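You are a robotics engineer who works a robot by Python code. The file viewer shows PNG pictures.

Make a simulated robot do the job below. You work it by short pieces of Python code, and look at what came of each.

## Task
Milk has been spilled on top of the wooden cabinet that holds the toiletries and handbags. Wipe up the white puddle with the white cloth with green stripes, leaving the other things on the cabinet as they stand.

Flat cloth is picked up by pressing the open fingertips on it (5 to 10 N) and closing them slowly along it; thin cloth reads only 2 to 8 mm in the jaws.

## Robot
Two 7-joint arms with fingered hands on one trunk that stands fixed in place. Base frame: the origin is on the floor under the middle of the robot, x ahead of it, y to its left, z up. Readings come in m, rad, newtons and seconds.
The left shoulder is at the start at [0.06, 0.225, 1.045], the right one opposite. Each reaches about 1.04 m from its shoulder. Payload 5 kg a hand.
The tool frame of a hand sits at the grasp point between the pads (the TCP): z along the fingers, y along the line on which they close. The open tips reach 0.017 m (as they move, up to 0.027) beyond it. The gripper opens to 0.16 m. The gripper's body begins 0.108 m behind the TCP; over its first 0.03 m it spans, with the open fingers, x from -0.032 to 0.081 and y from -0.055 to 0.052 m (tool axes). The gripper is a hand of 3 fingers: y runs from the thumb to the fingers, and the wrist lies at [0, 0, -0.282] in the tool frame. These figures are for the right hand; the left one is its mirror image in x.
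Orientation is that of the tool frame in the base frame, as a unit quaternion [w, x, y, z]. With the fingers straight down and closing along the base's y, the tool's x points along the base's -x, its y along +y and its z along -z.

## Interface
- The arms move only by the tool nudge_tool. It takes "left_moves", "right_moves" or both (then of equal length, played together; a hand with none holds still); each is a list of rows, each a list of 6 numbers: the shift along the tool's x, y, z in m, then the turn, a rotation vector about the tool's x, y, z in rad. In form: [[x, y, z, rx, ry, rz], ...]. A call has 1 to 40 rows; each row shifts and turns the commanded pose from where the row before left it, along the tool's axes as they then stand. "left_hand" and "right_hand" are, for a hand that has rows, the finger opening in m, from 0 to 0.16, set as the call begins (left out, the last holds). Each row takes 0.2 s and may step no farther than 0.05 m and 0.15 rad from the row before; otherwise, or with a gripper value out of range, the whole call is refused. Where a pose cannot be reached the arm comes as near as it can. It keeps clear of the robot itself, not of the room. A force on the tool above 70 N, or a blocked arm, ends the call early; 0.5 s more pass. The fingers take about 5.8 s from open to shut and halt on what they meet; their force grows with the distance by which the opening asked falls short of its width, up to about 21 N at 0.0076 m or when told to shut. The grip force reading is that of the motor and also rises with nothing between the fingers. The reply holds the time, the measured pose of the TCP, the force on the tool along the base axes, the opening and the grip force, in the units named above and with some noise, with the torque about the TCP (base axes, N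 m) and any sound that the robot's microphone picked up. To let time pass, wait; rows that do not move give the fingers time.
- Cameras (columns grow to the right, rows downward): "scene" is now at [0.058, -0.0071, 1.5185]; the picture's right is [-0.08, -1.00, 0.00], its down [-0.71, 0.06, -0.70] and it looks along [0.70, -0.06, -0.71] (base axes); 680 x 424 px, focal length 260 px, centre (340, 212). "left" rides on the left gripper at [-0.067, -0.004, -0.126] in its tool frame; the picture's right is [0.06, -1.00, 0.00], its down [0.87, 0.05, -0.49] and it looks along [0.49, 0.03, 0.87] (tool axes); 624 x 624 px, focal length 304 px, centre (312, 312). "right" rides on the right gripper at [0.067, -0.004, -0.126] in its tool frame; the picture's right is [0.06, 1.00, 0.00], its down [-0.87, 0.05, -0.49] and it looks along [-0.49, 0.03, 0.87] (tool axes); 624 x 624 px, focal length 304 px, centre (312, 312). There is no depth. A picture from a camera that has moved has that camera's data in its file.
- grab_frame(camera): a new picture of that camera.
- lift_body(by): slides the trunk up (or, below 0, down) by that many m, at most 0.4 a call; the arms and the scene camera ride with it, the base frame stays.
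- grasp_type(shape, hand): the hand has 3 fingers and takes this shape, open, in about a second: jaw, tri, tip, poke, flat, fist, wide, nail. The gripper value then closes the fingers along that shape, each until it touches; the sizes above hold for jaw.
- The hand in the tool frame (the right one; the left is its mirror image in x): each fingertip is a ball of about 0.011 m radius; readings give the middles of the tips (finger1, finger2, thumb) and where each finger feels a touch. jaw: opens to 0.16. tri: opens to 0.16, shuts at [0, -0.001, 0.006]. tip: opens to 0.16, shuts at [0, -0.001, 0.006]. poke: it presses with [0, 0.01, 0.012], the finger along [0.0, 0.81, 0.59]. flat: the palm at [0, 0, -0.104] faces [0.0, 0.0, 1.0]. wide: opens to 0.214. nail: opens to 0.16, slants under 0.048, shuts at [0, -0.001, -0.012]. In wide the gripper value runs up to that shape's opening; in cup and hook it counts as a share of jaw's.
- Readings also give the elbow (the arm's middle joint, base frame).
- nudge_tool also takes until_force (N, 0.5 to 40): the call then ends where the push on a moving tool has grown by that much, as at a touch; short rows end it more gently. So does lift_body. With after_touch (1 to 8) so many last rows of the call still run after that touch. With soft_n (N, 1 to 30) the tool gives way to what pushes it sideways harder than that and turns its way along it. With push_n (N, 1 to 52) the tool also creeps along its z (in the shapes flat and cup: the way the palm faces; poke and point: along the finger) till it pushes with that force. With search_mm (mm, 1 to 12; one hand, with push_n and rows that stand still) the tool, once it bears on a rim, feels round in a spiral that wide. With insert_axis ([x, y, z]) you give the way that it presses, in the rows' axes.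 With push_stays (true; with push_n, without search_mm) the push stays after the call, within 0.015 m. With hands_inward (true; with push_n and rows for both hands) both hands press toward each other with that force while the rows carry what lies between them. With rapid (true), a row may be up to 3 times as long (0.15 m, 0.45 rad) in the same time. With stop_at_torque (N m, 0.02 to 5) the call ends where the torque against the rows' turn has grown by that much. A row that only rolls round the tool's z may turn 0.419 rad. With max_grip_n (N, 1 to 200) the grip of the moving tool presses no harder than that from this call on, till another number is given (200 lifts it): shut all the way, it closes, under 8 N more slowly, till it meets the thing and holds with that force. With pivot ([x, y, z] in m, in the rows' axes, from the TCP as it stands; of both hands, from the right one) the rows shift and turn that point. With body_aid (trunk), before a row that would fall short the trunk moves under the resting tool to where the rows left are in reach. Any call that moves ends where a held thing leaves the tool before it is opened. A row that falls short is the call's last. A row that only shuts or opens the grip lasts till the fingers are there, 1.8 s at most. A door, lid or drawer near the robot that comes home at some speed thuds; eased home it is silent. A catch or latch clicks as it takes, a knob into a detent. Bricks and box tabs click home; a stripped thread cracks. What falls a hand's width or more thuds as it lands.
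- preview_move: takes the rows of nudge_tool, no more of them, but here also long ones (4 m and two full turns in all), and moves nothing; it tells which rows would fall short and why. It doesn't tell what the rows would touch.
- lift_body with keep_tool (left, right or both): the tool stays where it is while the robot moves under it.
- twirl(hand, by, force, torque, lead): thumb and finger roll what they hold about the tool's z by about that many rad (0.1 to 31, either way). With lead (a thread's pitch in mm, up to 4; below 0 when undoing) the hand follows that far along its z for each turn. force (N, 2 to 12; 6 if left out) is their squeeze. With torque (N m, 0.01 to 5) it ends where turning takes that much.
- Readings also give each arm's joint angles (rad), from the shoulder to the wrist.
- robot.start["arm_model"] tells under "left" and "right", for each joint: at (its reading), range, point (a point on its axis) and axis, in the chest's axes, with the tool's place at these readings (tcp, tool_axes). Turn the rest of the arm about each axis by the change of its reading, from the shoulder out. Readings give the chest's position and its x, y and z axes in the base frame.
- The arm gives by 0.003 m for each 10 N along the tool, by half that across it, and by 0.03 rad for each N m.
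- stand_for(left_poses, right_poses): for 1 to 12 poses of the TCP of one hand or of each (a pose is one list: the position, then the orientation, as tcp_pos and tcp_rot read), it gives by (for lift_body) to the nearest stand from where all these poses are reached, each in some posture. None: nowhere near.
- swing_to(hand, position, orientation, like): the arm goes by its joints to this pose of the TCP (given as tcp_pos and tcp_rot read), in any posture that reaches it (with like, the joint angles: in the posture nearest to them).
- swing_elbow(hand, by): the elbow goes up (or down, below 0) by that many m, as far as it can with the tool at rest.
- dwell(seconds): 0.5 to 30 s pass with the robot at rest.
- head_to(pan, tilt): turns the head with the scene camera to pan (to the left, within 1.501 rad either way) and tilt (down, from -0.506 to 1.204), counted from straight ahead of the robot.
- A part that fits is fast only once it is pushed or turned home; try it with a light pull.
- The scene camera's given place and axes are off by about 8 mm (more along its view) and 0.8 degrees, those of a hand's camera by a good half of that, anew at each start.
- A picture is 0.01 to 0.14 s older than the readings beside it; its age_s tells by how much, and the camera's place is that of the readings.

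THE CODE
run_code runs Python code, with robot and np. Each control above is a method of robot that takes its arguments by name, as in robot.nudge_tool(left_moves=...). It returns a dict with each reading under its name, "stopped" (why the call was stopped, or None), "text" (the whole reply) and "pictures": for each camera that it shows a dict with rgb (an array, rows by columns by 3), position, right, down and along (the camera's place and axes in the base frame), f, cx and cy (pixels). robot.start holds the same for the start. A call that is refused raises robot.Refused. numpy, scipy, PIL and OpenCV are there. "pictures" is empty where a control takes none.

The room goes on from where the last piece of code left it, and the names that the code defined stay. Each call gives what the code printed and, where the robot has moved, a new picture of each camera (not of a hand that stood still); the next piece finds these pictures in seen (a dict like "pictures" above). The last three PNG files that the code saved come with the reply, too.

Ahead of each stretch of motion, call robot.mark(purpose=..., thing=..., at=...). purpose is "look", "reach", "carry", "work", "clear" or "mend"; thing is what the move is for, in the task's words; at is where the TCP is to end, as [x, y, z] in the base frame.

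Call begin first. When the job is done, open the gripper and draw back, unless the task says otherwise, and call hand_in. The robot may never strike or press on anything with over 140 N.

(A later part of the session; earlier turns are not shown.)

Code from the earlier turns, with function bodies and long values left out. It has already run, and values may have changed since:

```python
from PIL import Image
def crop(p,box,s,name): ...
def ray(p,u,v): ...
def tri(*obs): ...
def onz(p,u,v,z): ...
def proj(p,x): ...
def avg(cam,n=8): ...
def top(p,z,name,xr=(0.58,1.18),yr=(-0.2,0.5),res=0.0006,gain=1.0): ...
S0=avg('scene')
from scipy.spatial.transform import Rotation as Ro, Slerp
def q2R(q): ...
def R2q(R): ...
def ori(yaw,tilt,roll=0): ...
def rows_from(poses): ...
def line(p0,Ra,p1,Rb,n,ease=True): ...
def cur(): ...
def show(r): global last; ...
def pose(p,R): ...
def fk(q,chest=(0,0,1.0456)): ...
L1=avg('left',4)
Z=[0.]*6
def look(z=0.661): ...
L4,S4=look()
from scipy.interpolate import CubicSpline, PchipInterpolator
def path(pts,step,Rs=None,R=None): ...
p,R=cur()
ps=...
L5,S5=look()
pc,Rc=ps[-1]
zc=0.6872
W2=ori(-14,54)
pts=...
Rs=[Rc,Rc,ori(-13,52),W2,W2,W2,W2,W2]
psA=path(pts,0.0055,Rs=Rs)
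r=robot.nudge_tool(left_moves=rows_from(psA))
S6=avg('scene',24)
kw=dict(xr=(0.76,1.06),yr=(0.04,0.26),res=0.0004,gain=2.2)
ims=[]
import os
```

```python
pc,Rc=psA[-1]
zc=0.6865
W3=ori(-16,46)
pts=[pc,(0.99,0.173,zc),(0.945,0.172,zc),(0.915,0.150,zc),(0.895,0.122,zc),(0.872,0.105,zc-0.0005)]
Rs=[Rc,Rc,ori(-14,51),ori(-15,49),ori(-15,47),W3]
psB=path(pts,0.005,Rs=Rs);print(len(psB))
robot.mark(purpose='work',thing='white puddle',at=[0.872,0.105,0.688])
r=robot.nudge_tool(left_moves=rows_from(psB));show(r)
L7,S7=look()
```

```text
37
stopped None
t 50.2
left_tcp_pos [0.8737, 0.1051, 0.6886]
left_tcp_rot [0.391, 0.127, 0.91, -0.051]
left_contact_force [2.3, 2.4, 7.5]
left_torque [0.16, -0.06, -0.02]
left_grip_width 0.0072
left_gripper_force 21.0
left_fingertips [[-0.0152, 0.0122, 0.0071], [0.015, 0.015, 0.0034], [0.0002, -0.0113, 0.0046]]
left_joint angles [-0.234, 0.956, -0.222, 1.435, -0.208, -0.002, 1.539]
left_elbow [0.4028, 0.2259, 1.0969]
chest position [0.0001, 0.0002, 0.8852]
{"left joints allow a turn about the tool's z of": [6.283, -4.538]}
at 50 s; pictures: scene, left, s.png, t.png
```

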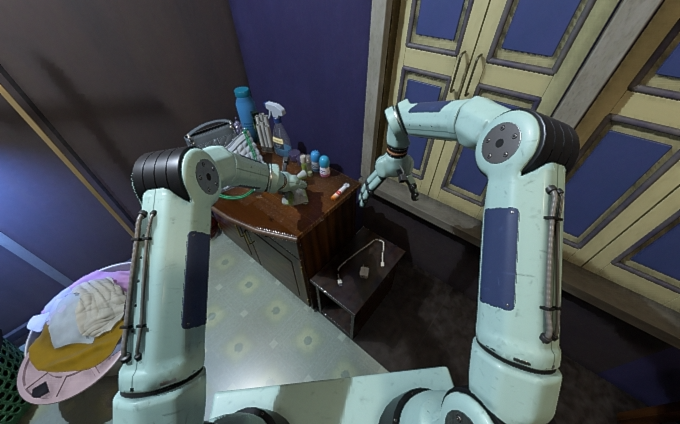

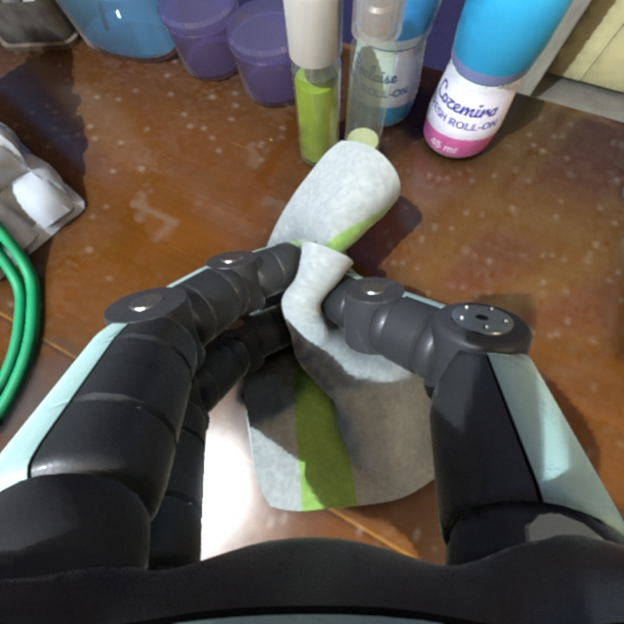

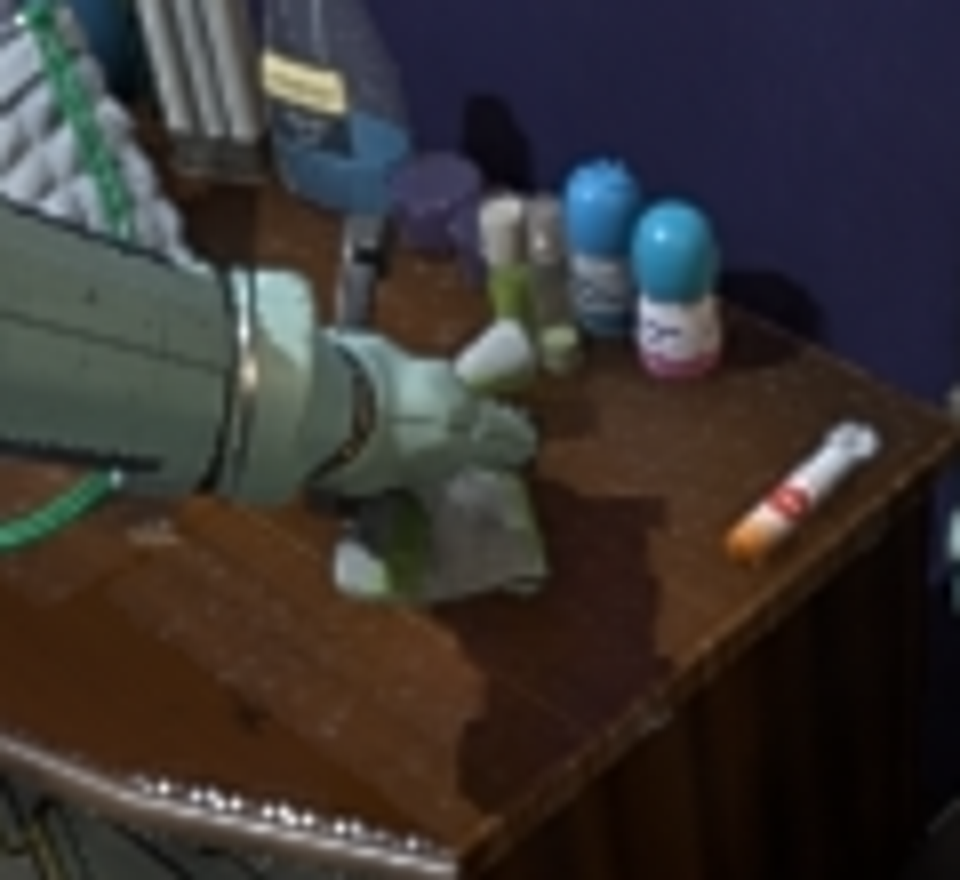

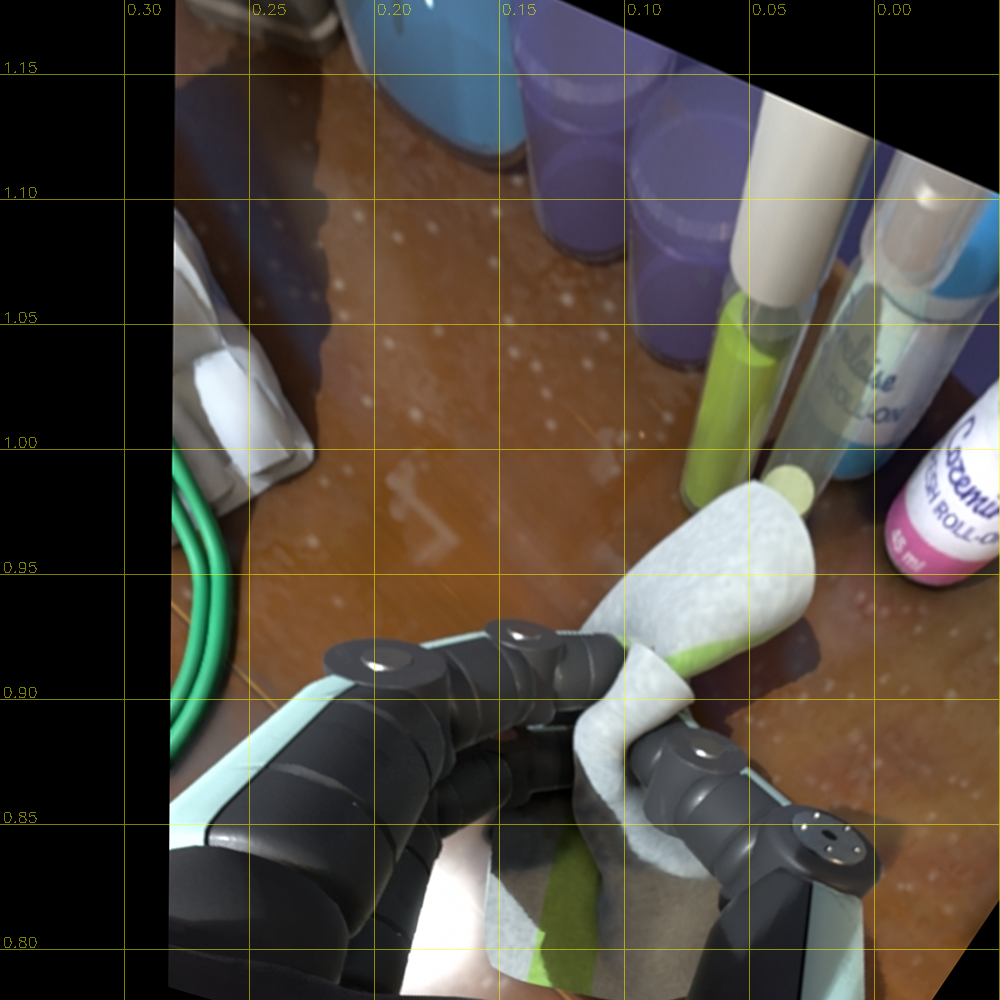

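```python
pc,Rc=psB[-1]
zc=0.6868
pts=[pc,(0.897,0.124,zc),(0.93,0.137,zc),(0.985,0.139,zc),(1.017,0.141,zc),(1.029,0.150,zc),(1.029,0.161,zc),(1.018,0.168,zc),(0.985,0.171,zc),(0.95,0.165,zc),(0.90,0.140,zc),(0.86,0.140,zc),(0.83,0.143,0.692)]
Rs=[Rc,ori(-15,49),ori(-14,52),W2,W2,W2,W2,W2,W2,ori(-14,51),ori(-15,47),ori(-17,40),ori(-19,30)]
psC=path(pts,0.0058,Rs=Rs);print(len(psC))
rows=rows_from(psC)
robot.mark(purpose='work',thing='white puddle',at=[0.83,0.143,0.692])
r=robot.nudge_tool(left_moves=rows[:30]);show(r)
if r['stopped'] is None:
    r=robot.nudge_tool(left_moves=rows[30:]);show(r)
L8,S8=look()
```

```text
68
stopped None
t 56.7
left_tcp_pos [1.029, 0.153, 0.6892]
left_tcp_rot [0.45, 0.105, 0.885, -0.052]
left_contact_force [-0.1, -2.7, 4.9]
left_torque [-0.01, 0.0, -0.05]
left_grip_width 0.007
left_gripper_force 20.7
left_fingertips [[-0.0152, 0.0122, 0.0071], [0.0147, 0.0137, 0.0041], [0.0002, -0.0113, 0.0046]]
left_joint angles [0.007, 1.37, 0.068, 0.529, -0.318, 0.396, 1.208]
left_elbow [0.4615, 0.2395, 0.9262]
chest position [0.0002, 0.0002, 0.8851]
{"left joints allow a turn about the tool's z of": [4.538, -2.269]}
stopped None
t 64.5
left_tcp_pos [0.8302, 0.1416, 0.6919]
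left_tcp_rot [0.257, 0.154, 0.953, -0.042]
left_contact_force [-0.2, 0.6, -1.1]
left_torque [0.01, -0.03, 0.02]
left_grip_width 0.0069
left_gripper_force 21.3
left_fingertips [[-0.0152, 0.0122, 0.0071], [0.0147, 0.0137, 0.0041], [0.0002, -0.0113, 0.0046]]
left_joint angles [-0.145, 0.894, -0.108, 1.347, -0.386, 0.499, 1.339]
left_elbow [0.3962, 0.2571, 1.1078]
chest position [0.0006, 0.0001, 0.885]
{"left joints allow a turn about the tool's z of": [4.712, -2.793]}
at 65 s; pictures: scene, left, s.png, t.png
```

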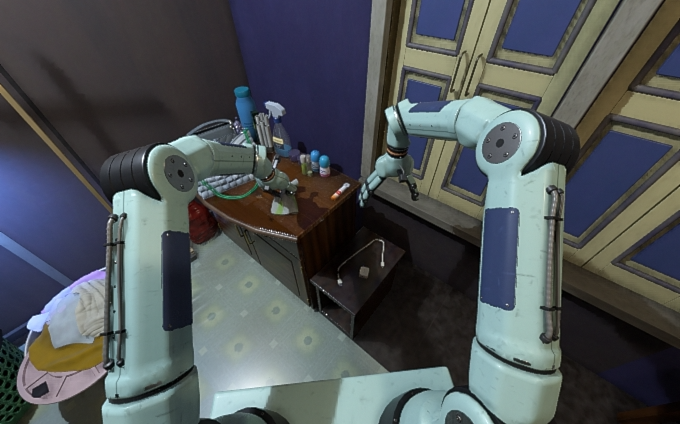

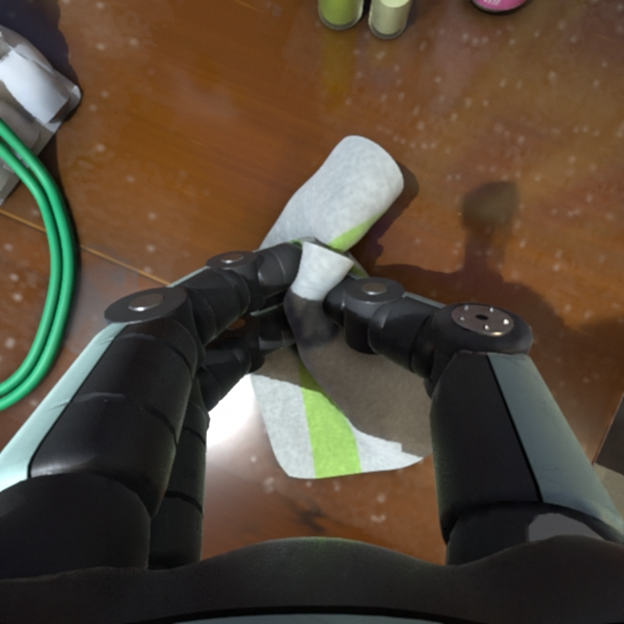

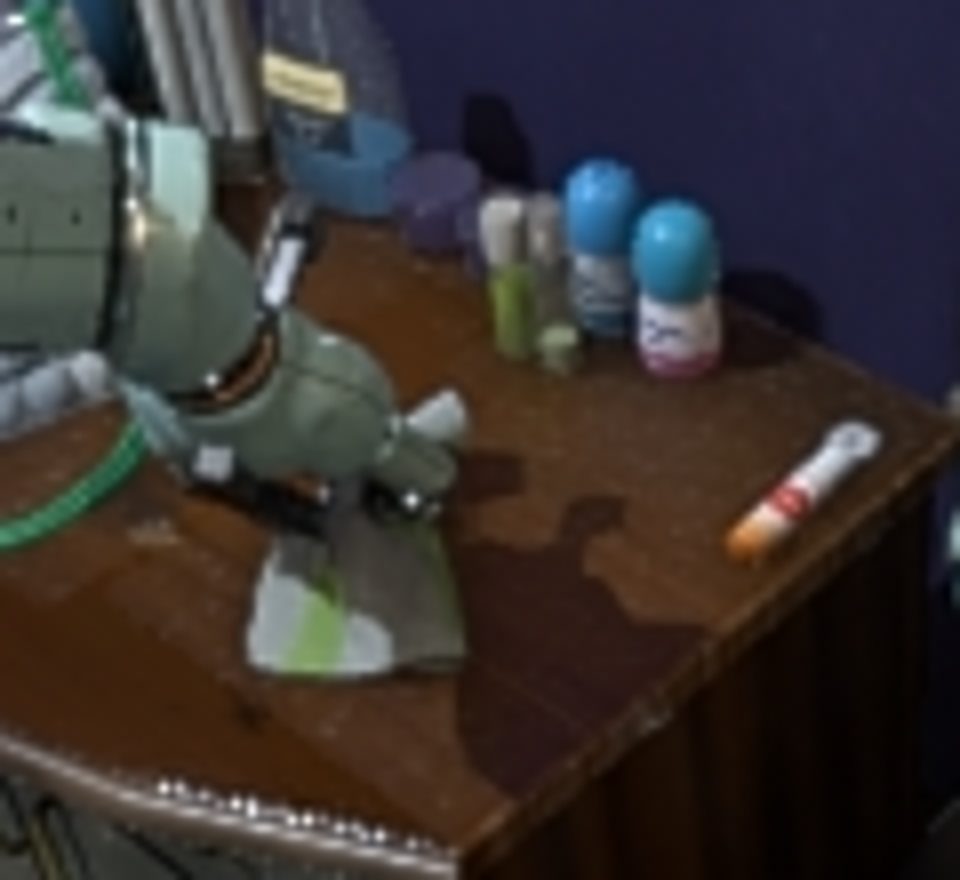

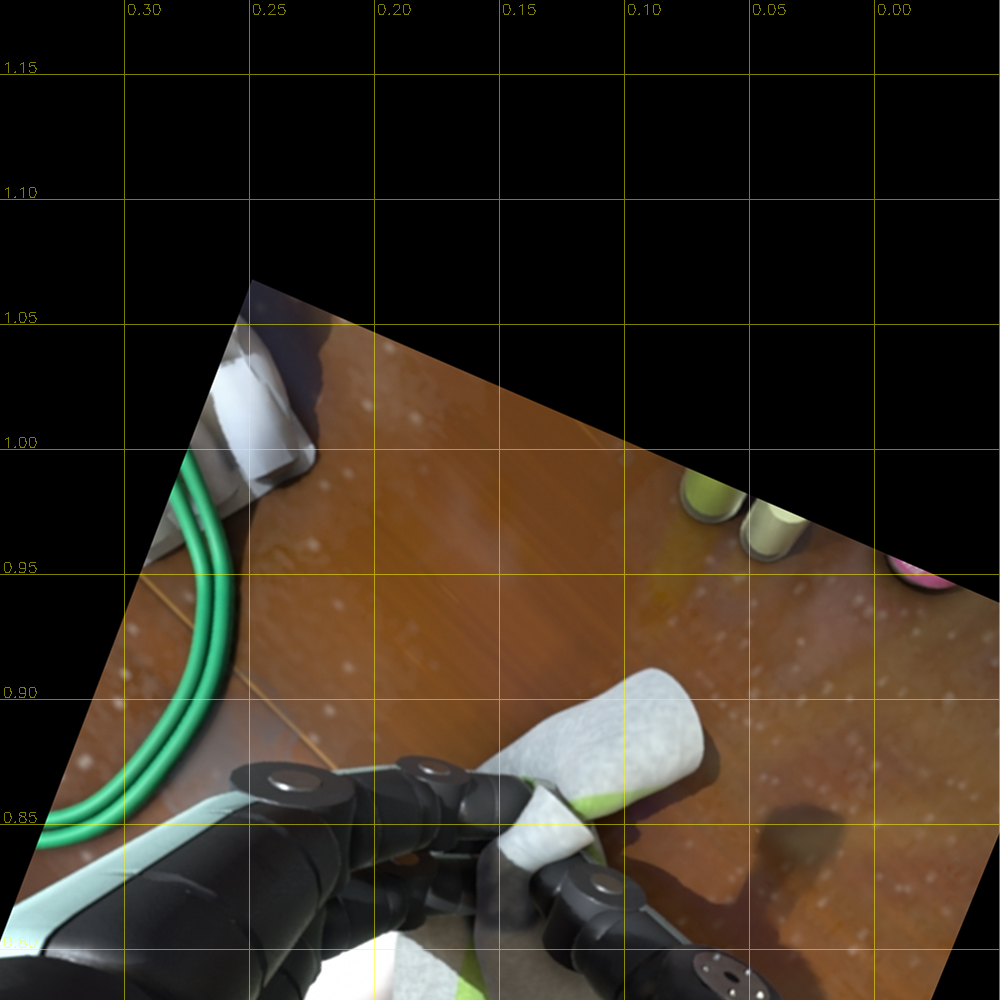

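```python
p,R=cur()
robot.mark(purpose='carry',thing='white cloth with green stripes',at=[0.795,0.147,0.686])
r=robot.nudge_tool(left_moves=rows_from(line(p,R,(0.795,0.147,0.686),ori(-23,13),7)));show(r)
robot.mark(purpose='clear',thing='white cloth with green stripes',at=[0.785,0.151,0.74])
p,R=cur()
rows=[Z]*10+rows_from(line(p,R,(0.785,0.151,0.74),R,6))
r=robot.nudge_tool(left_moves=rows,left_hand=0.075);show(r)
```

```text
stopped None
t 66.4
left_tcp_pos [0.7957, 0.1474, 0.6852]
left_tcp_rot [0.11, 0.202, 0.973, -0.023]
left_contact_force [2.2, -0.7, 1.8]
left_torque [0.01, -0.04, 0.01]
left_grip_width 0.0069
left_gripper_force 21.0
left_fingertips [[-0.0152, 0.0122, 0.0071], [0.0147, 0.0137, 0.0041], [0.0002, -0.0113, 0.0046]]
left_joint angles [-0.175, 0.983, -0.127, 1.107, -0.499, 1.037, 1.084]
left_elbow [0.4124, 0.237, 1.0844]
chest position [0.0006, -0.0, 0.8851]
{"left joints allow a turn about the tool's z of": [4.363, -2.793]}
stopped None
t 70.7
left_tcp_pos [0.7851, 0.1508, 0.7405]
left_tcp_rot [0.109, 0.202, 0.973, -0.024]
left_contact_force [0.7, 0.0, 0.3]
left_torque [0.04, 0.02, -0.01]
left_grip_width 0.0734
left_gripper_force 0.1
left_fingertips [[-0.0148, 0.047, 0.0057], [0.0147, 0.046, 0.0065], [-0.0007, -0.0489, 0.0049]]
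left_joint angles [-0.208, 0.897, -0.141, 1.121, -0.513, 1.129, 1.051]
left_elbow [0.3909, 0.239, 1.1173]
chest position [0.0007, -0.0, 0.885]
{"left joints allow a turn about the tool's z of": [4.189, -2.967]}
at 71 s; pictures: scene, left
```

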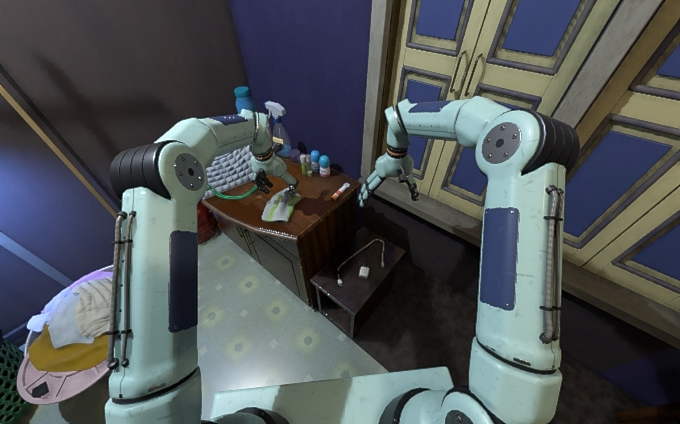

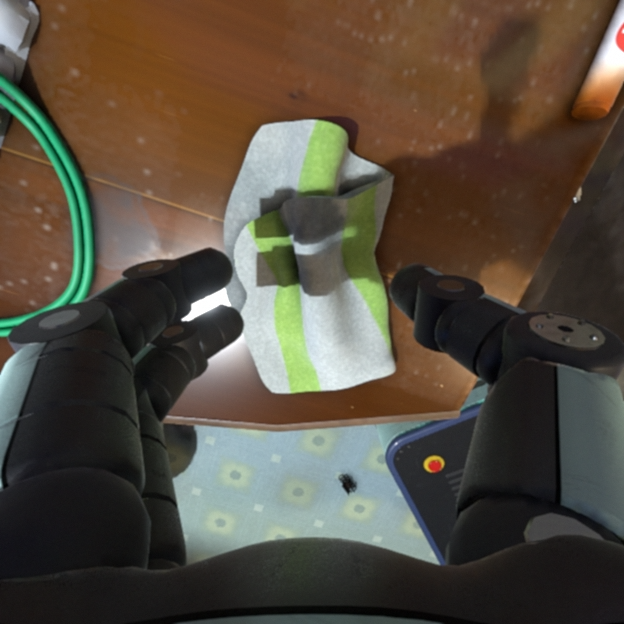

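```python
robot.mark(purpose='clear',thing='white cloth with green stripes',at=[0.785,0.151,0.90])
r=robot.lift_body(by=0.16);show(r)
L9=avg('left',4);S9=avg('scene',8)
kw=dict(xr=(0.62,1.12),yr=(-0.15,0.35),res=0.0006)
a=top(L1,0.661,'t.png',**kw);b=top(L9,0.661,'t.png',**kw)
Image.fromarray(np.hstack([a,b])).save('t.png')
im=np.hstack([S0['rgb'][110:270,200:370],S9['rgb'][110:270,200:370]])
Image.fromarray(im).resize((im.shape[1]*5,im.shape[0]*5),Image.BICUBIC).save('s.png')
```

```text
stopped None
t 73.2
left_tcp_pos [0.7846, 0.1492, 0.9007]
left_tcp_rot [0.109, 0.202, 0.973, -0.024]
left_contact_force [-0.4, 0.4, 0.2]
left_torque [0.0, 0.02, 0.0]
left_grip_width 0.0734
left_gripper_force 0.1
left_fingertips [[-0.0148, 0.047, 0.0057], [0.0147, 0.046, 0.0065], [-0.0007, -0.0489, 0.0049]]
left_joint angles [-0.192, 0.897, -0.112, 1.119, -0.543, 1.134, 1.065]
left_elbow [0.3919, 0.2436, 1.2722]
chest position [-0.0001, 0.0002, 1.0449]
{}
at 73 s; pictures: scene, right, left, t.png, s.png
```

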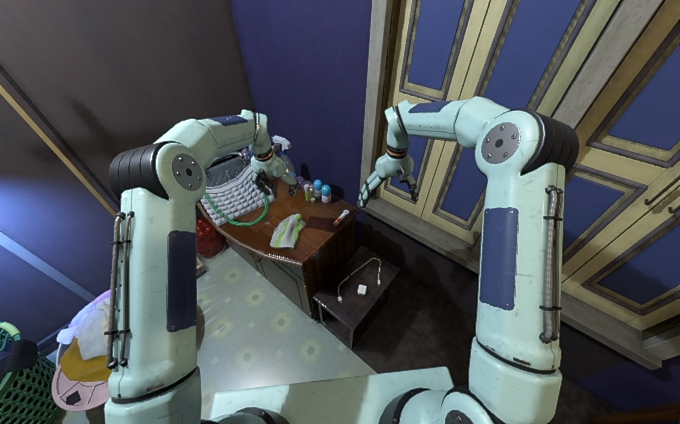

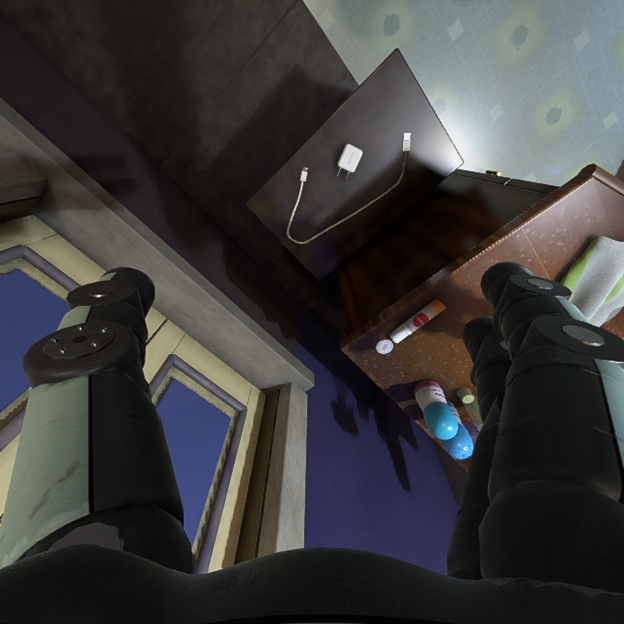

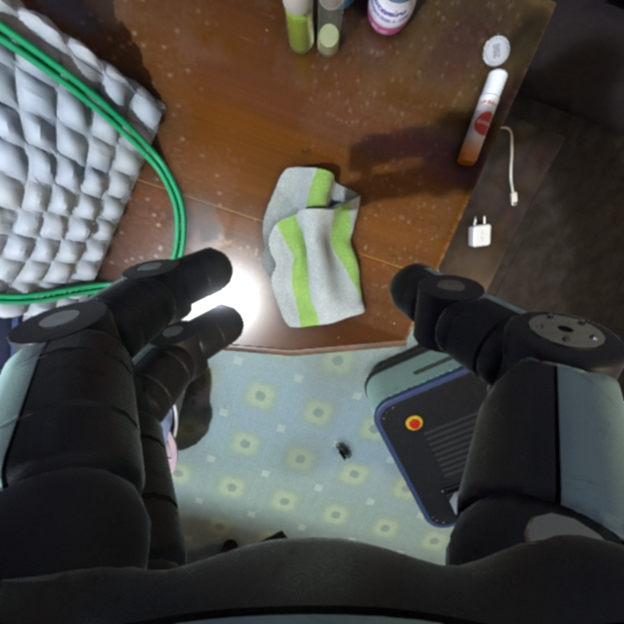

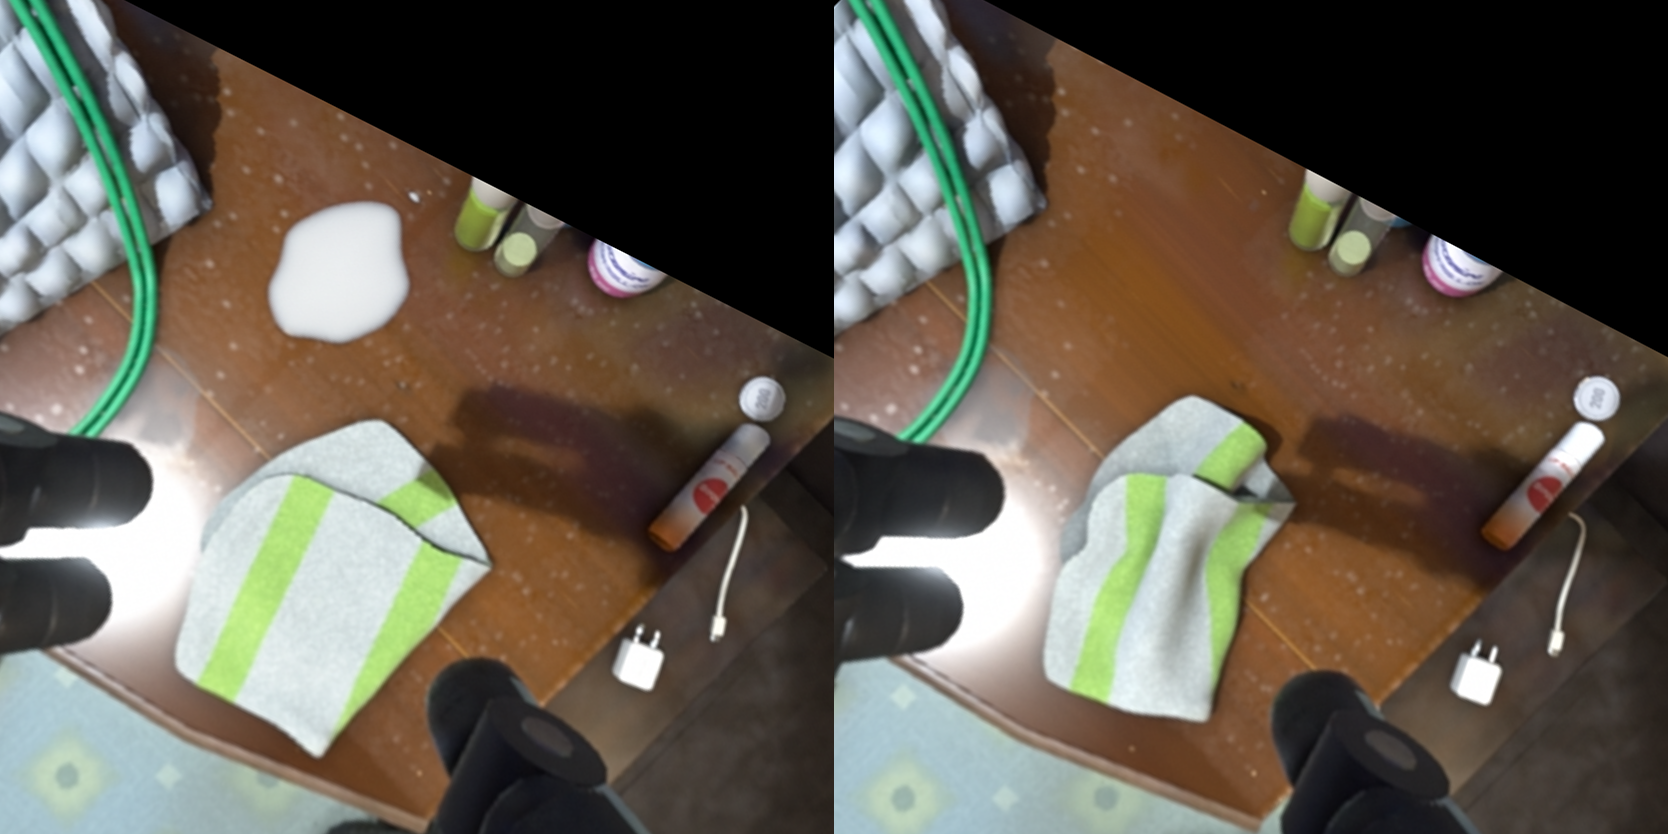

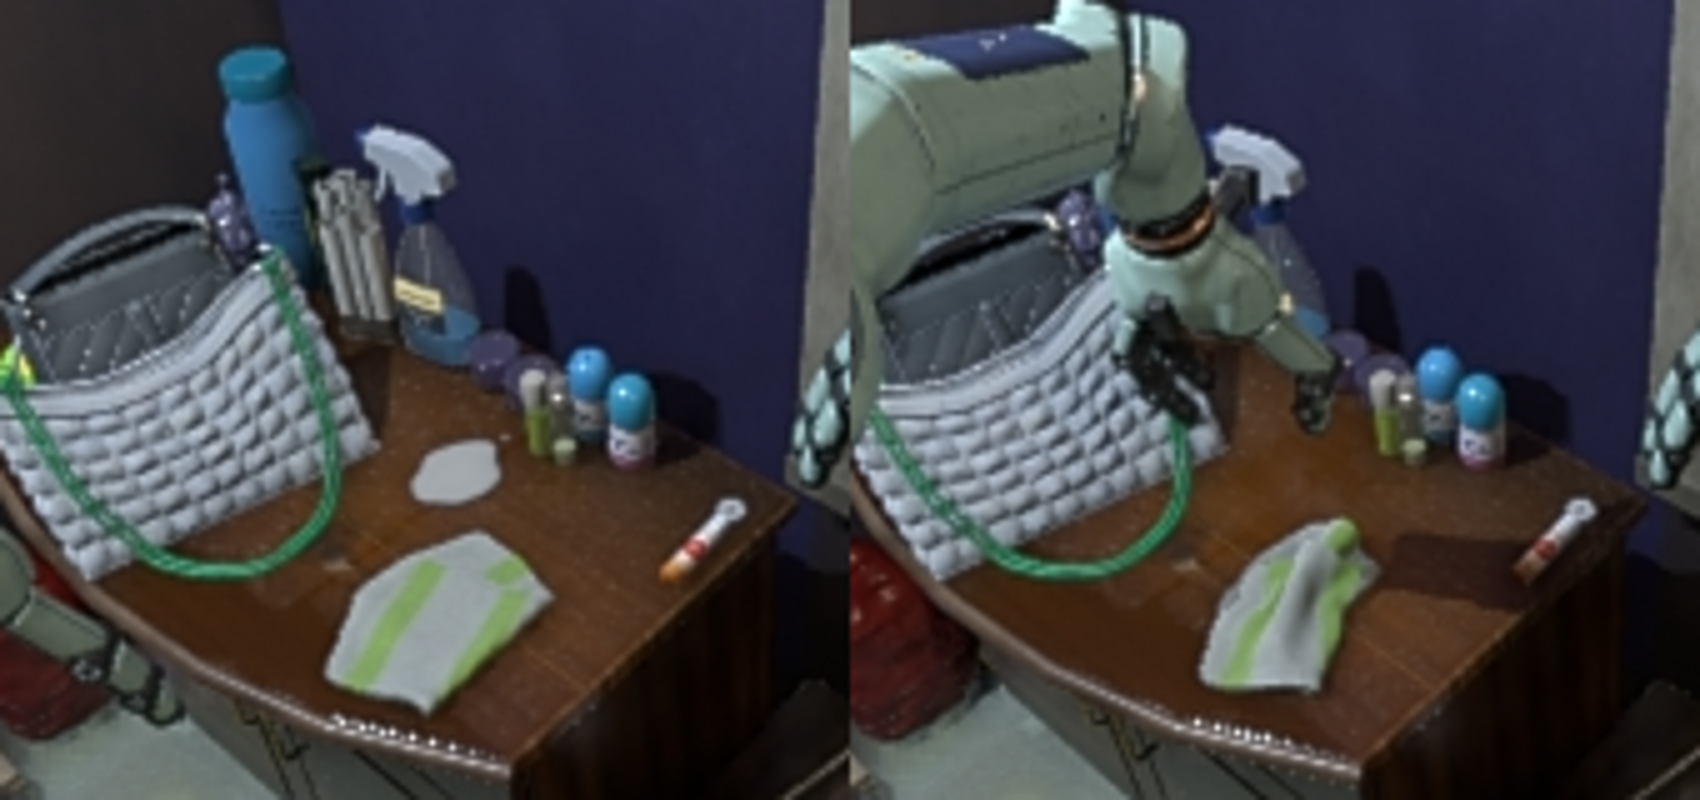

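Request:
hand_in()

```text
Handed in.
```

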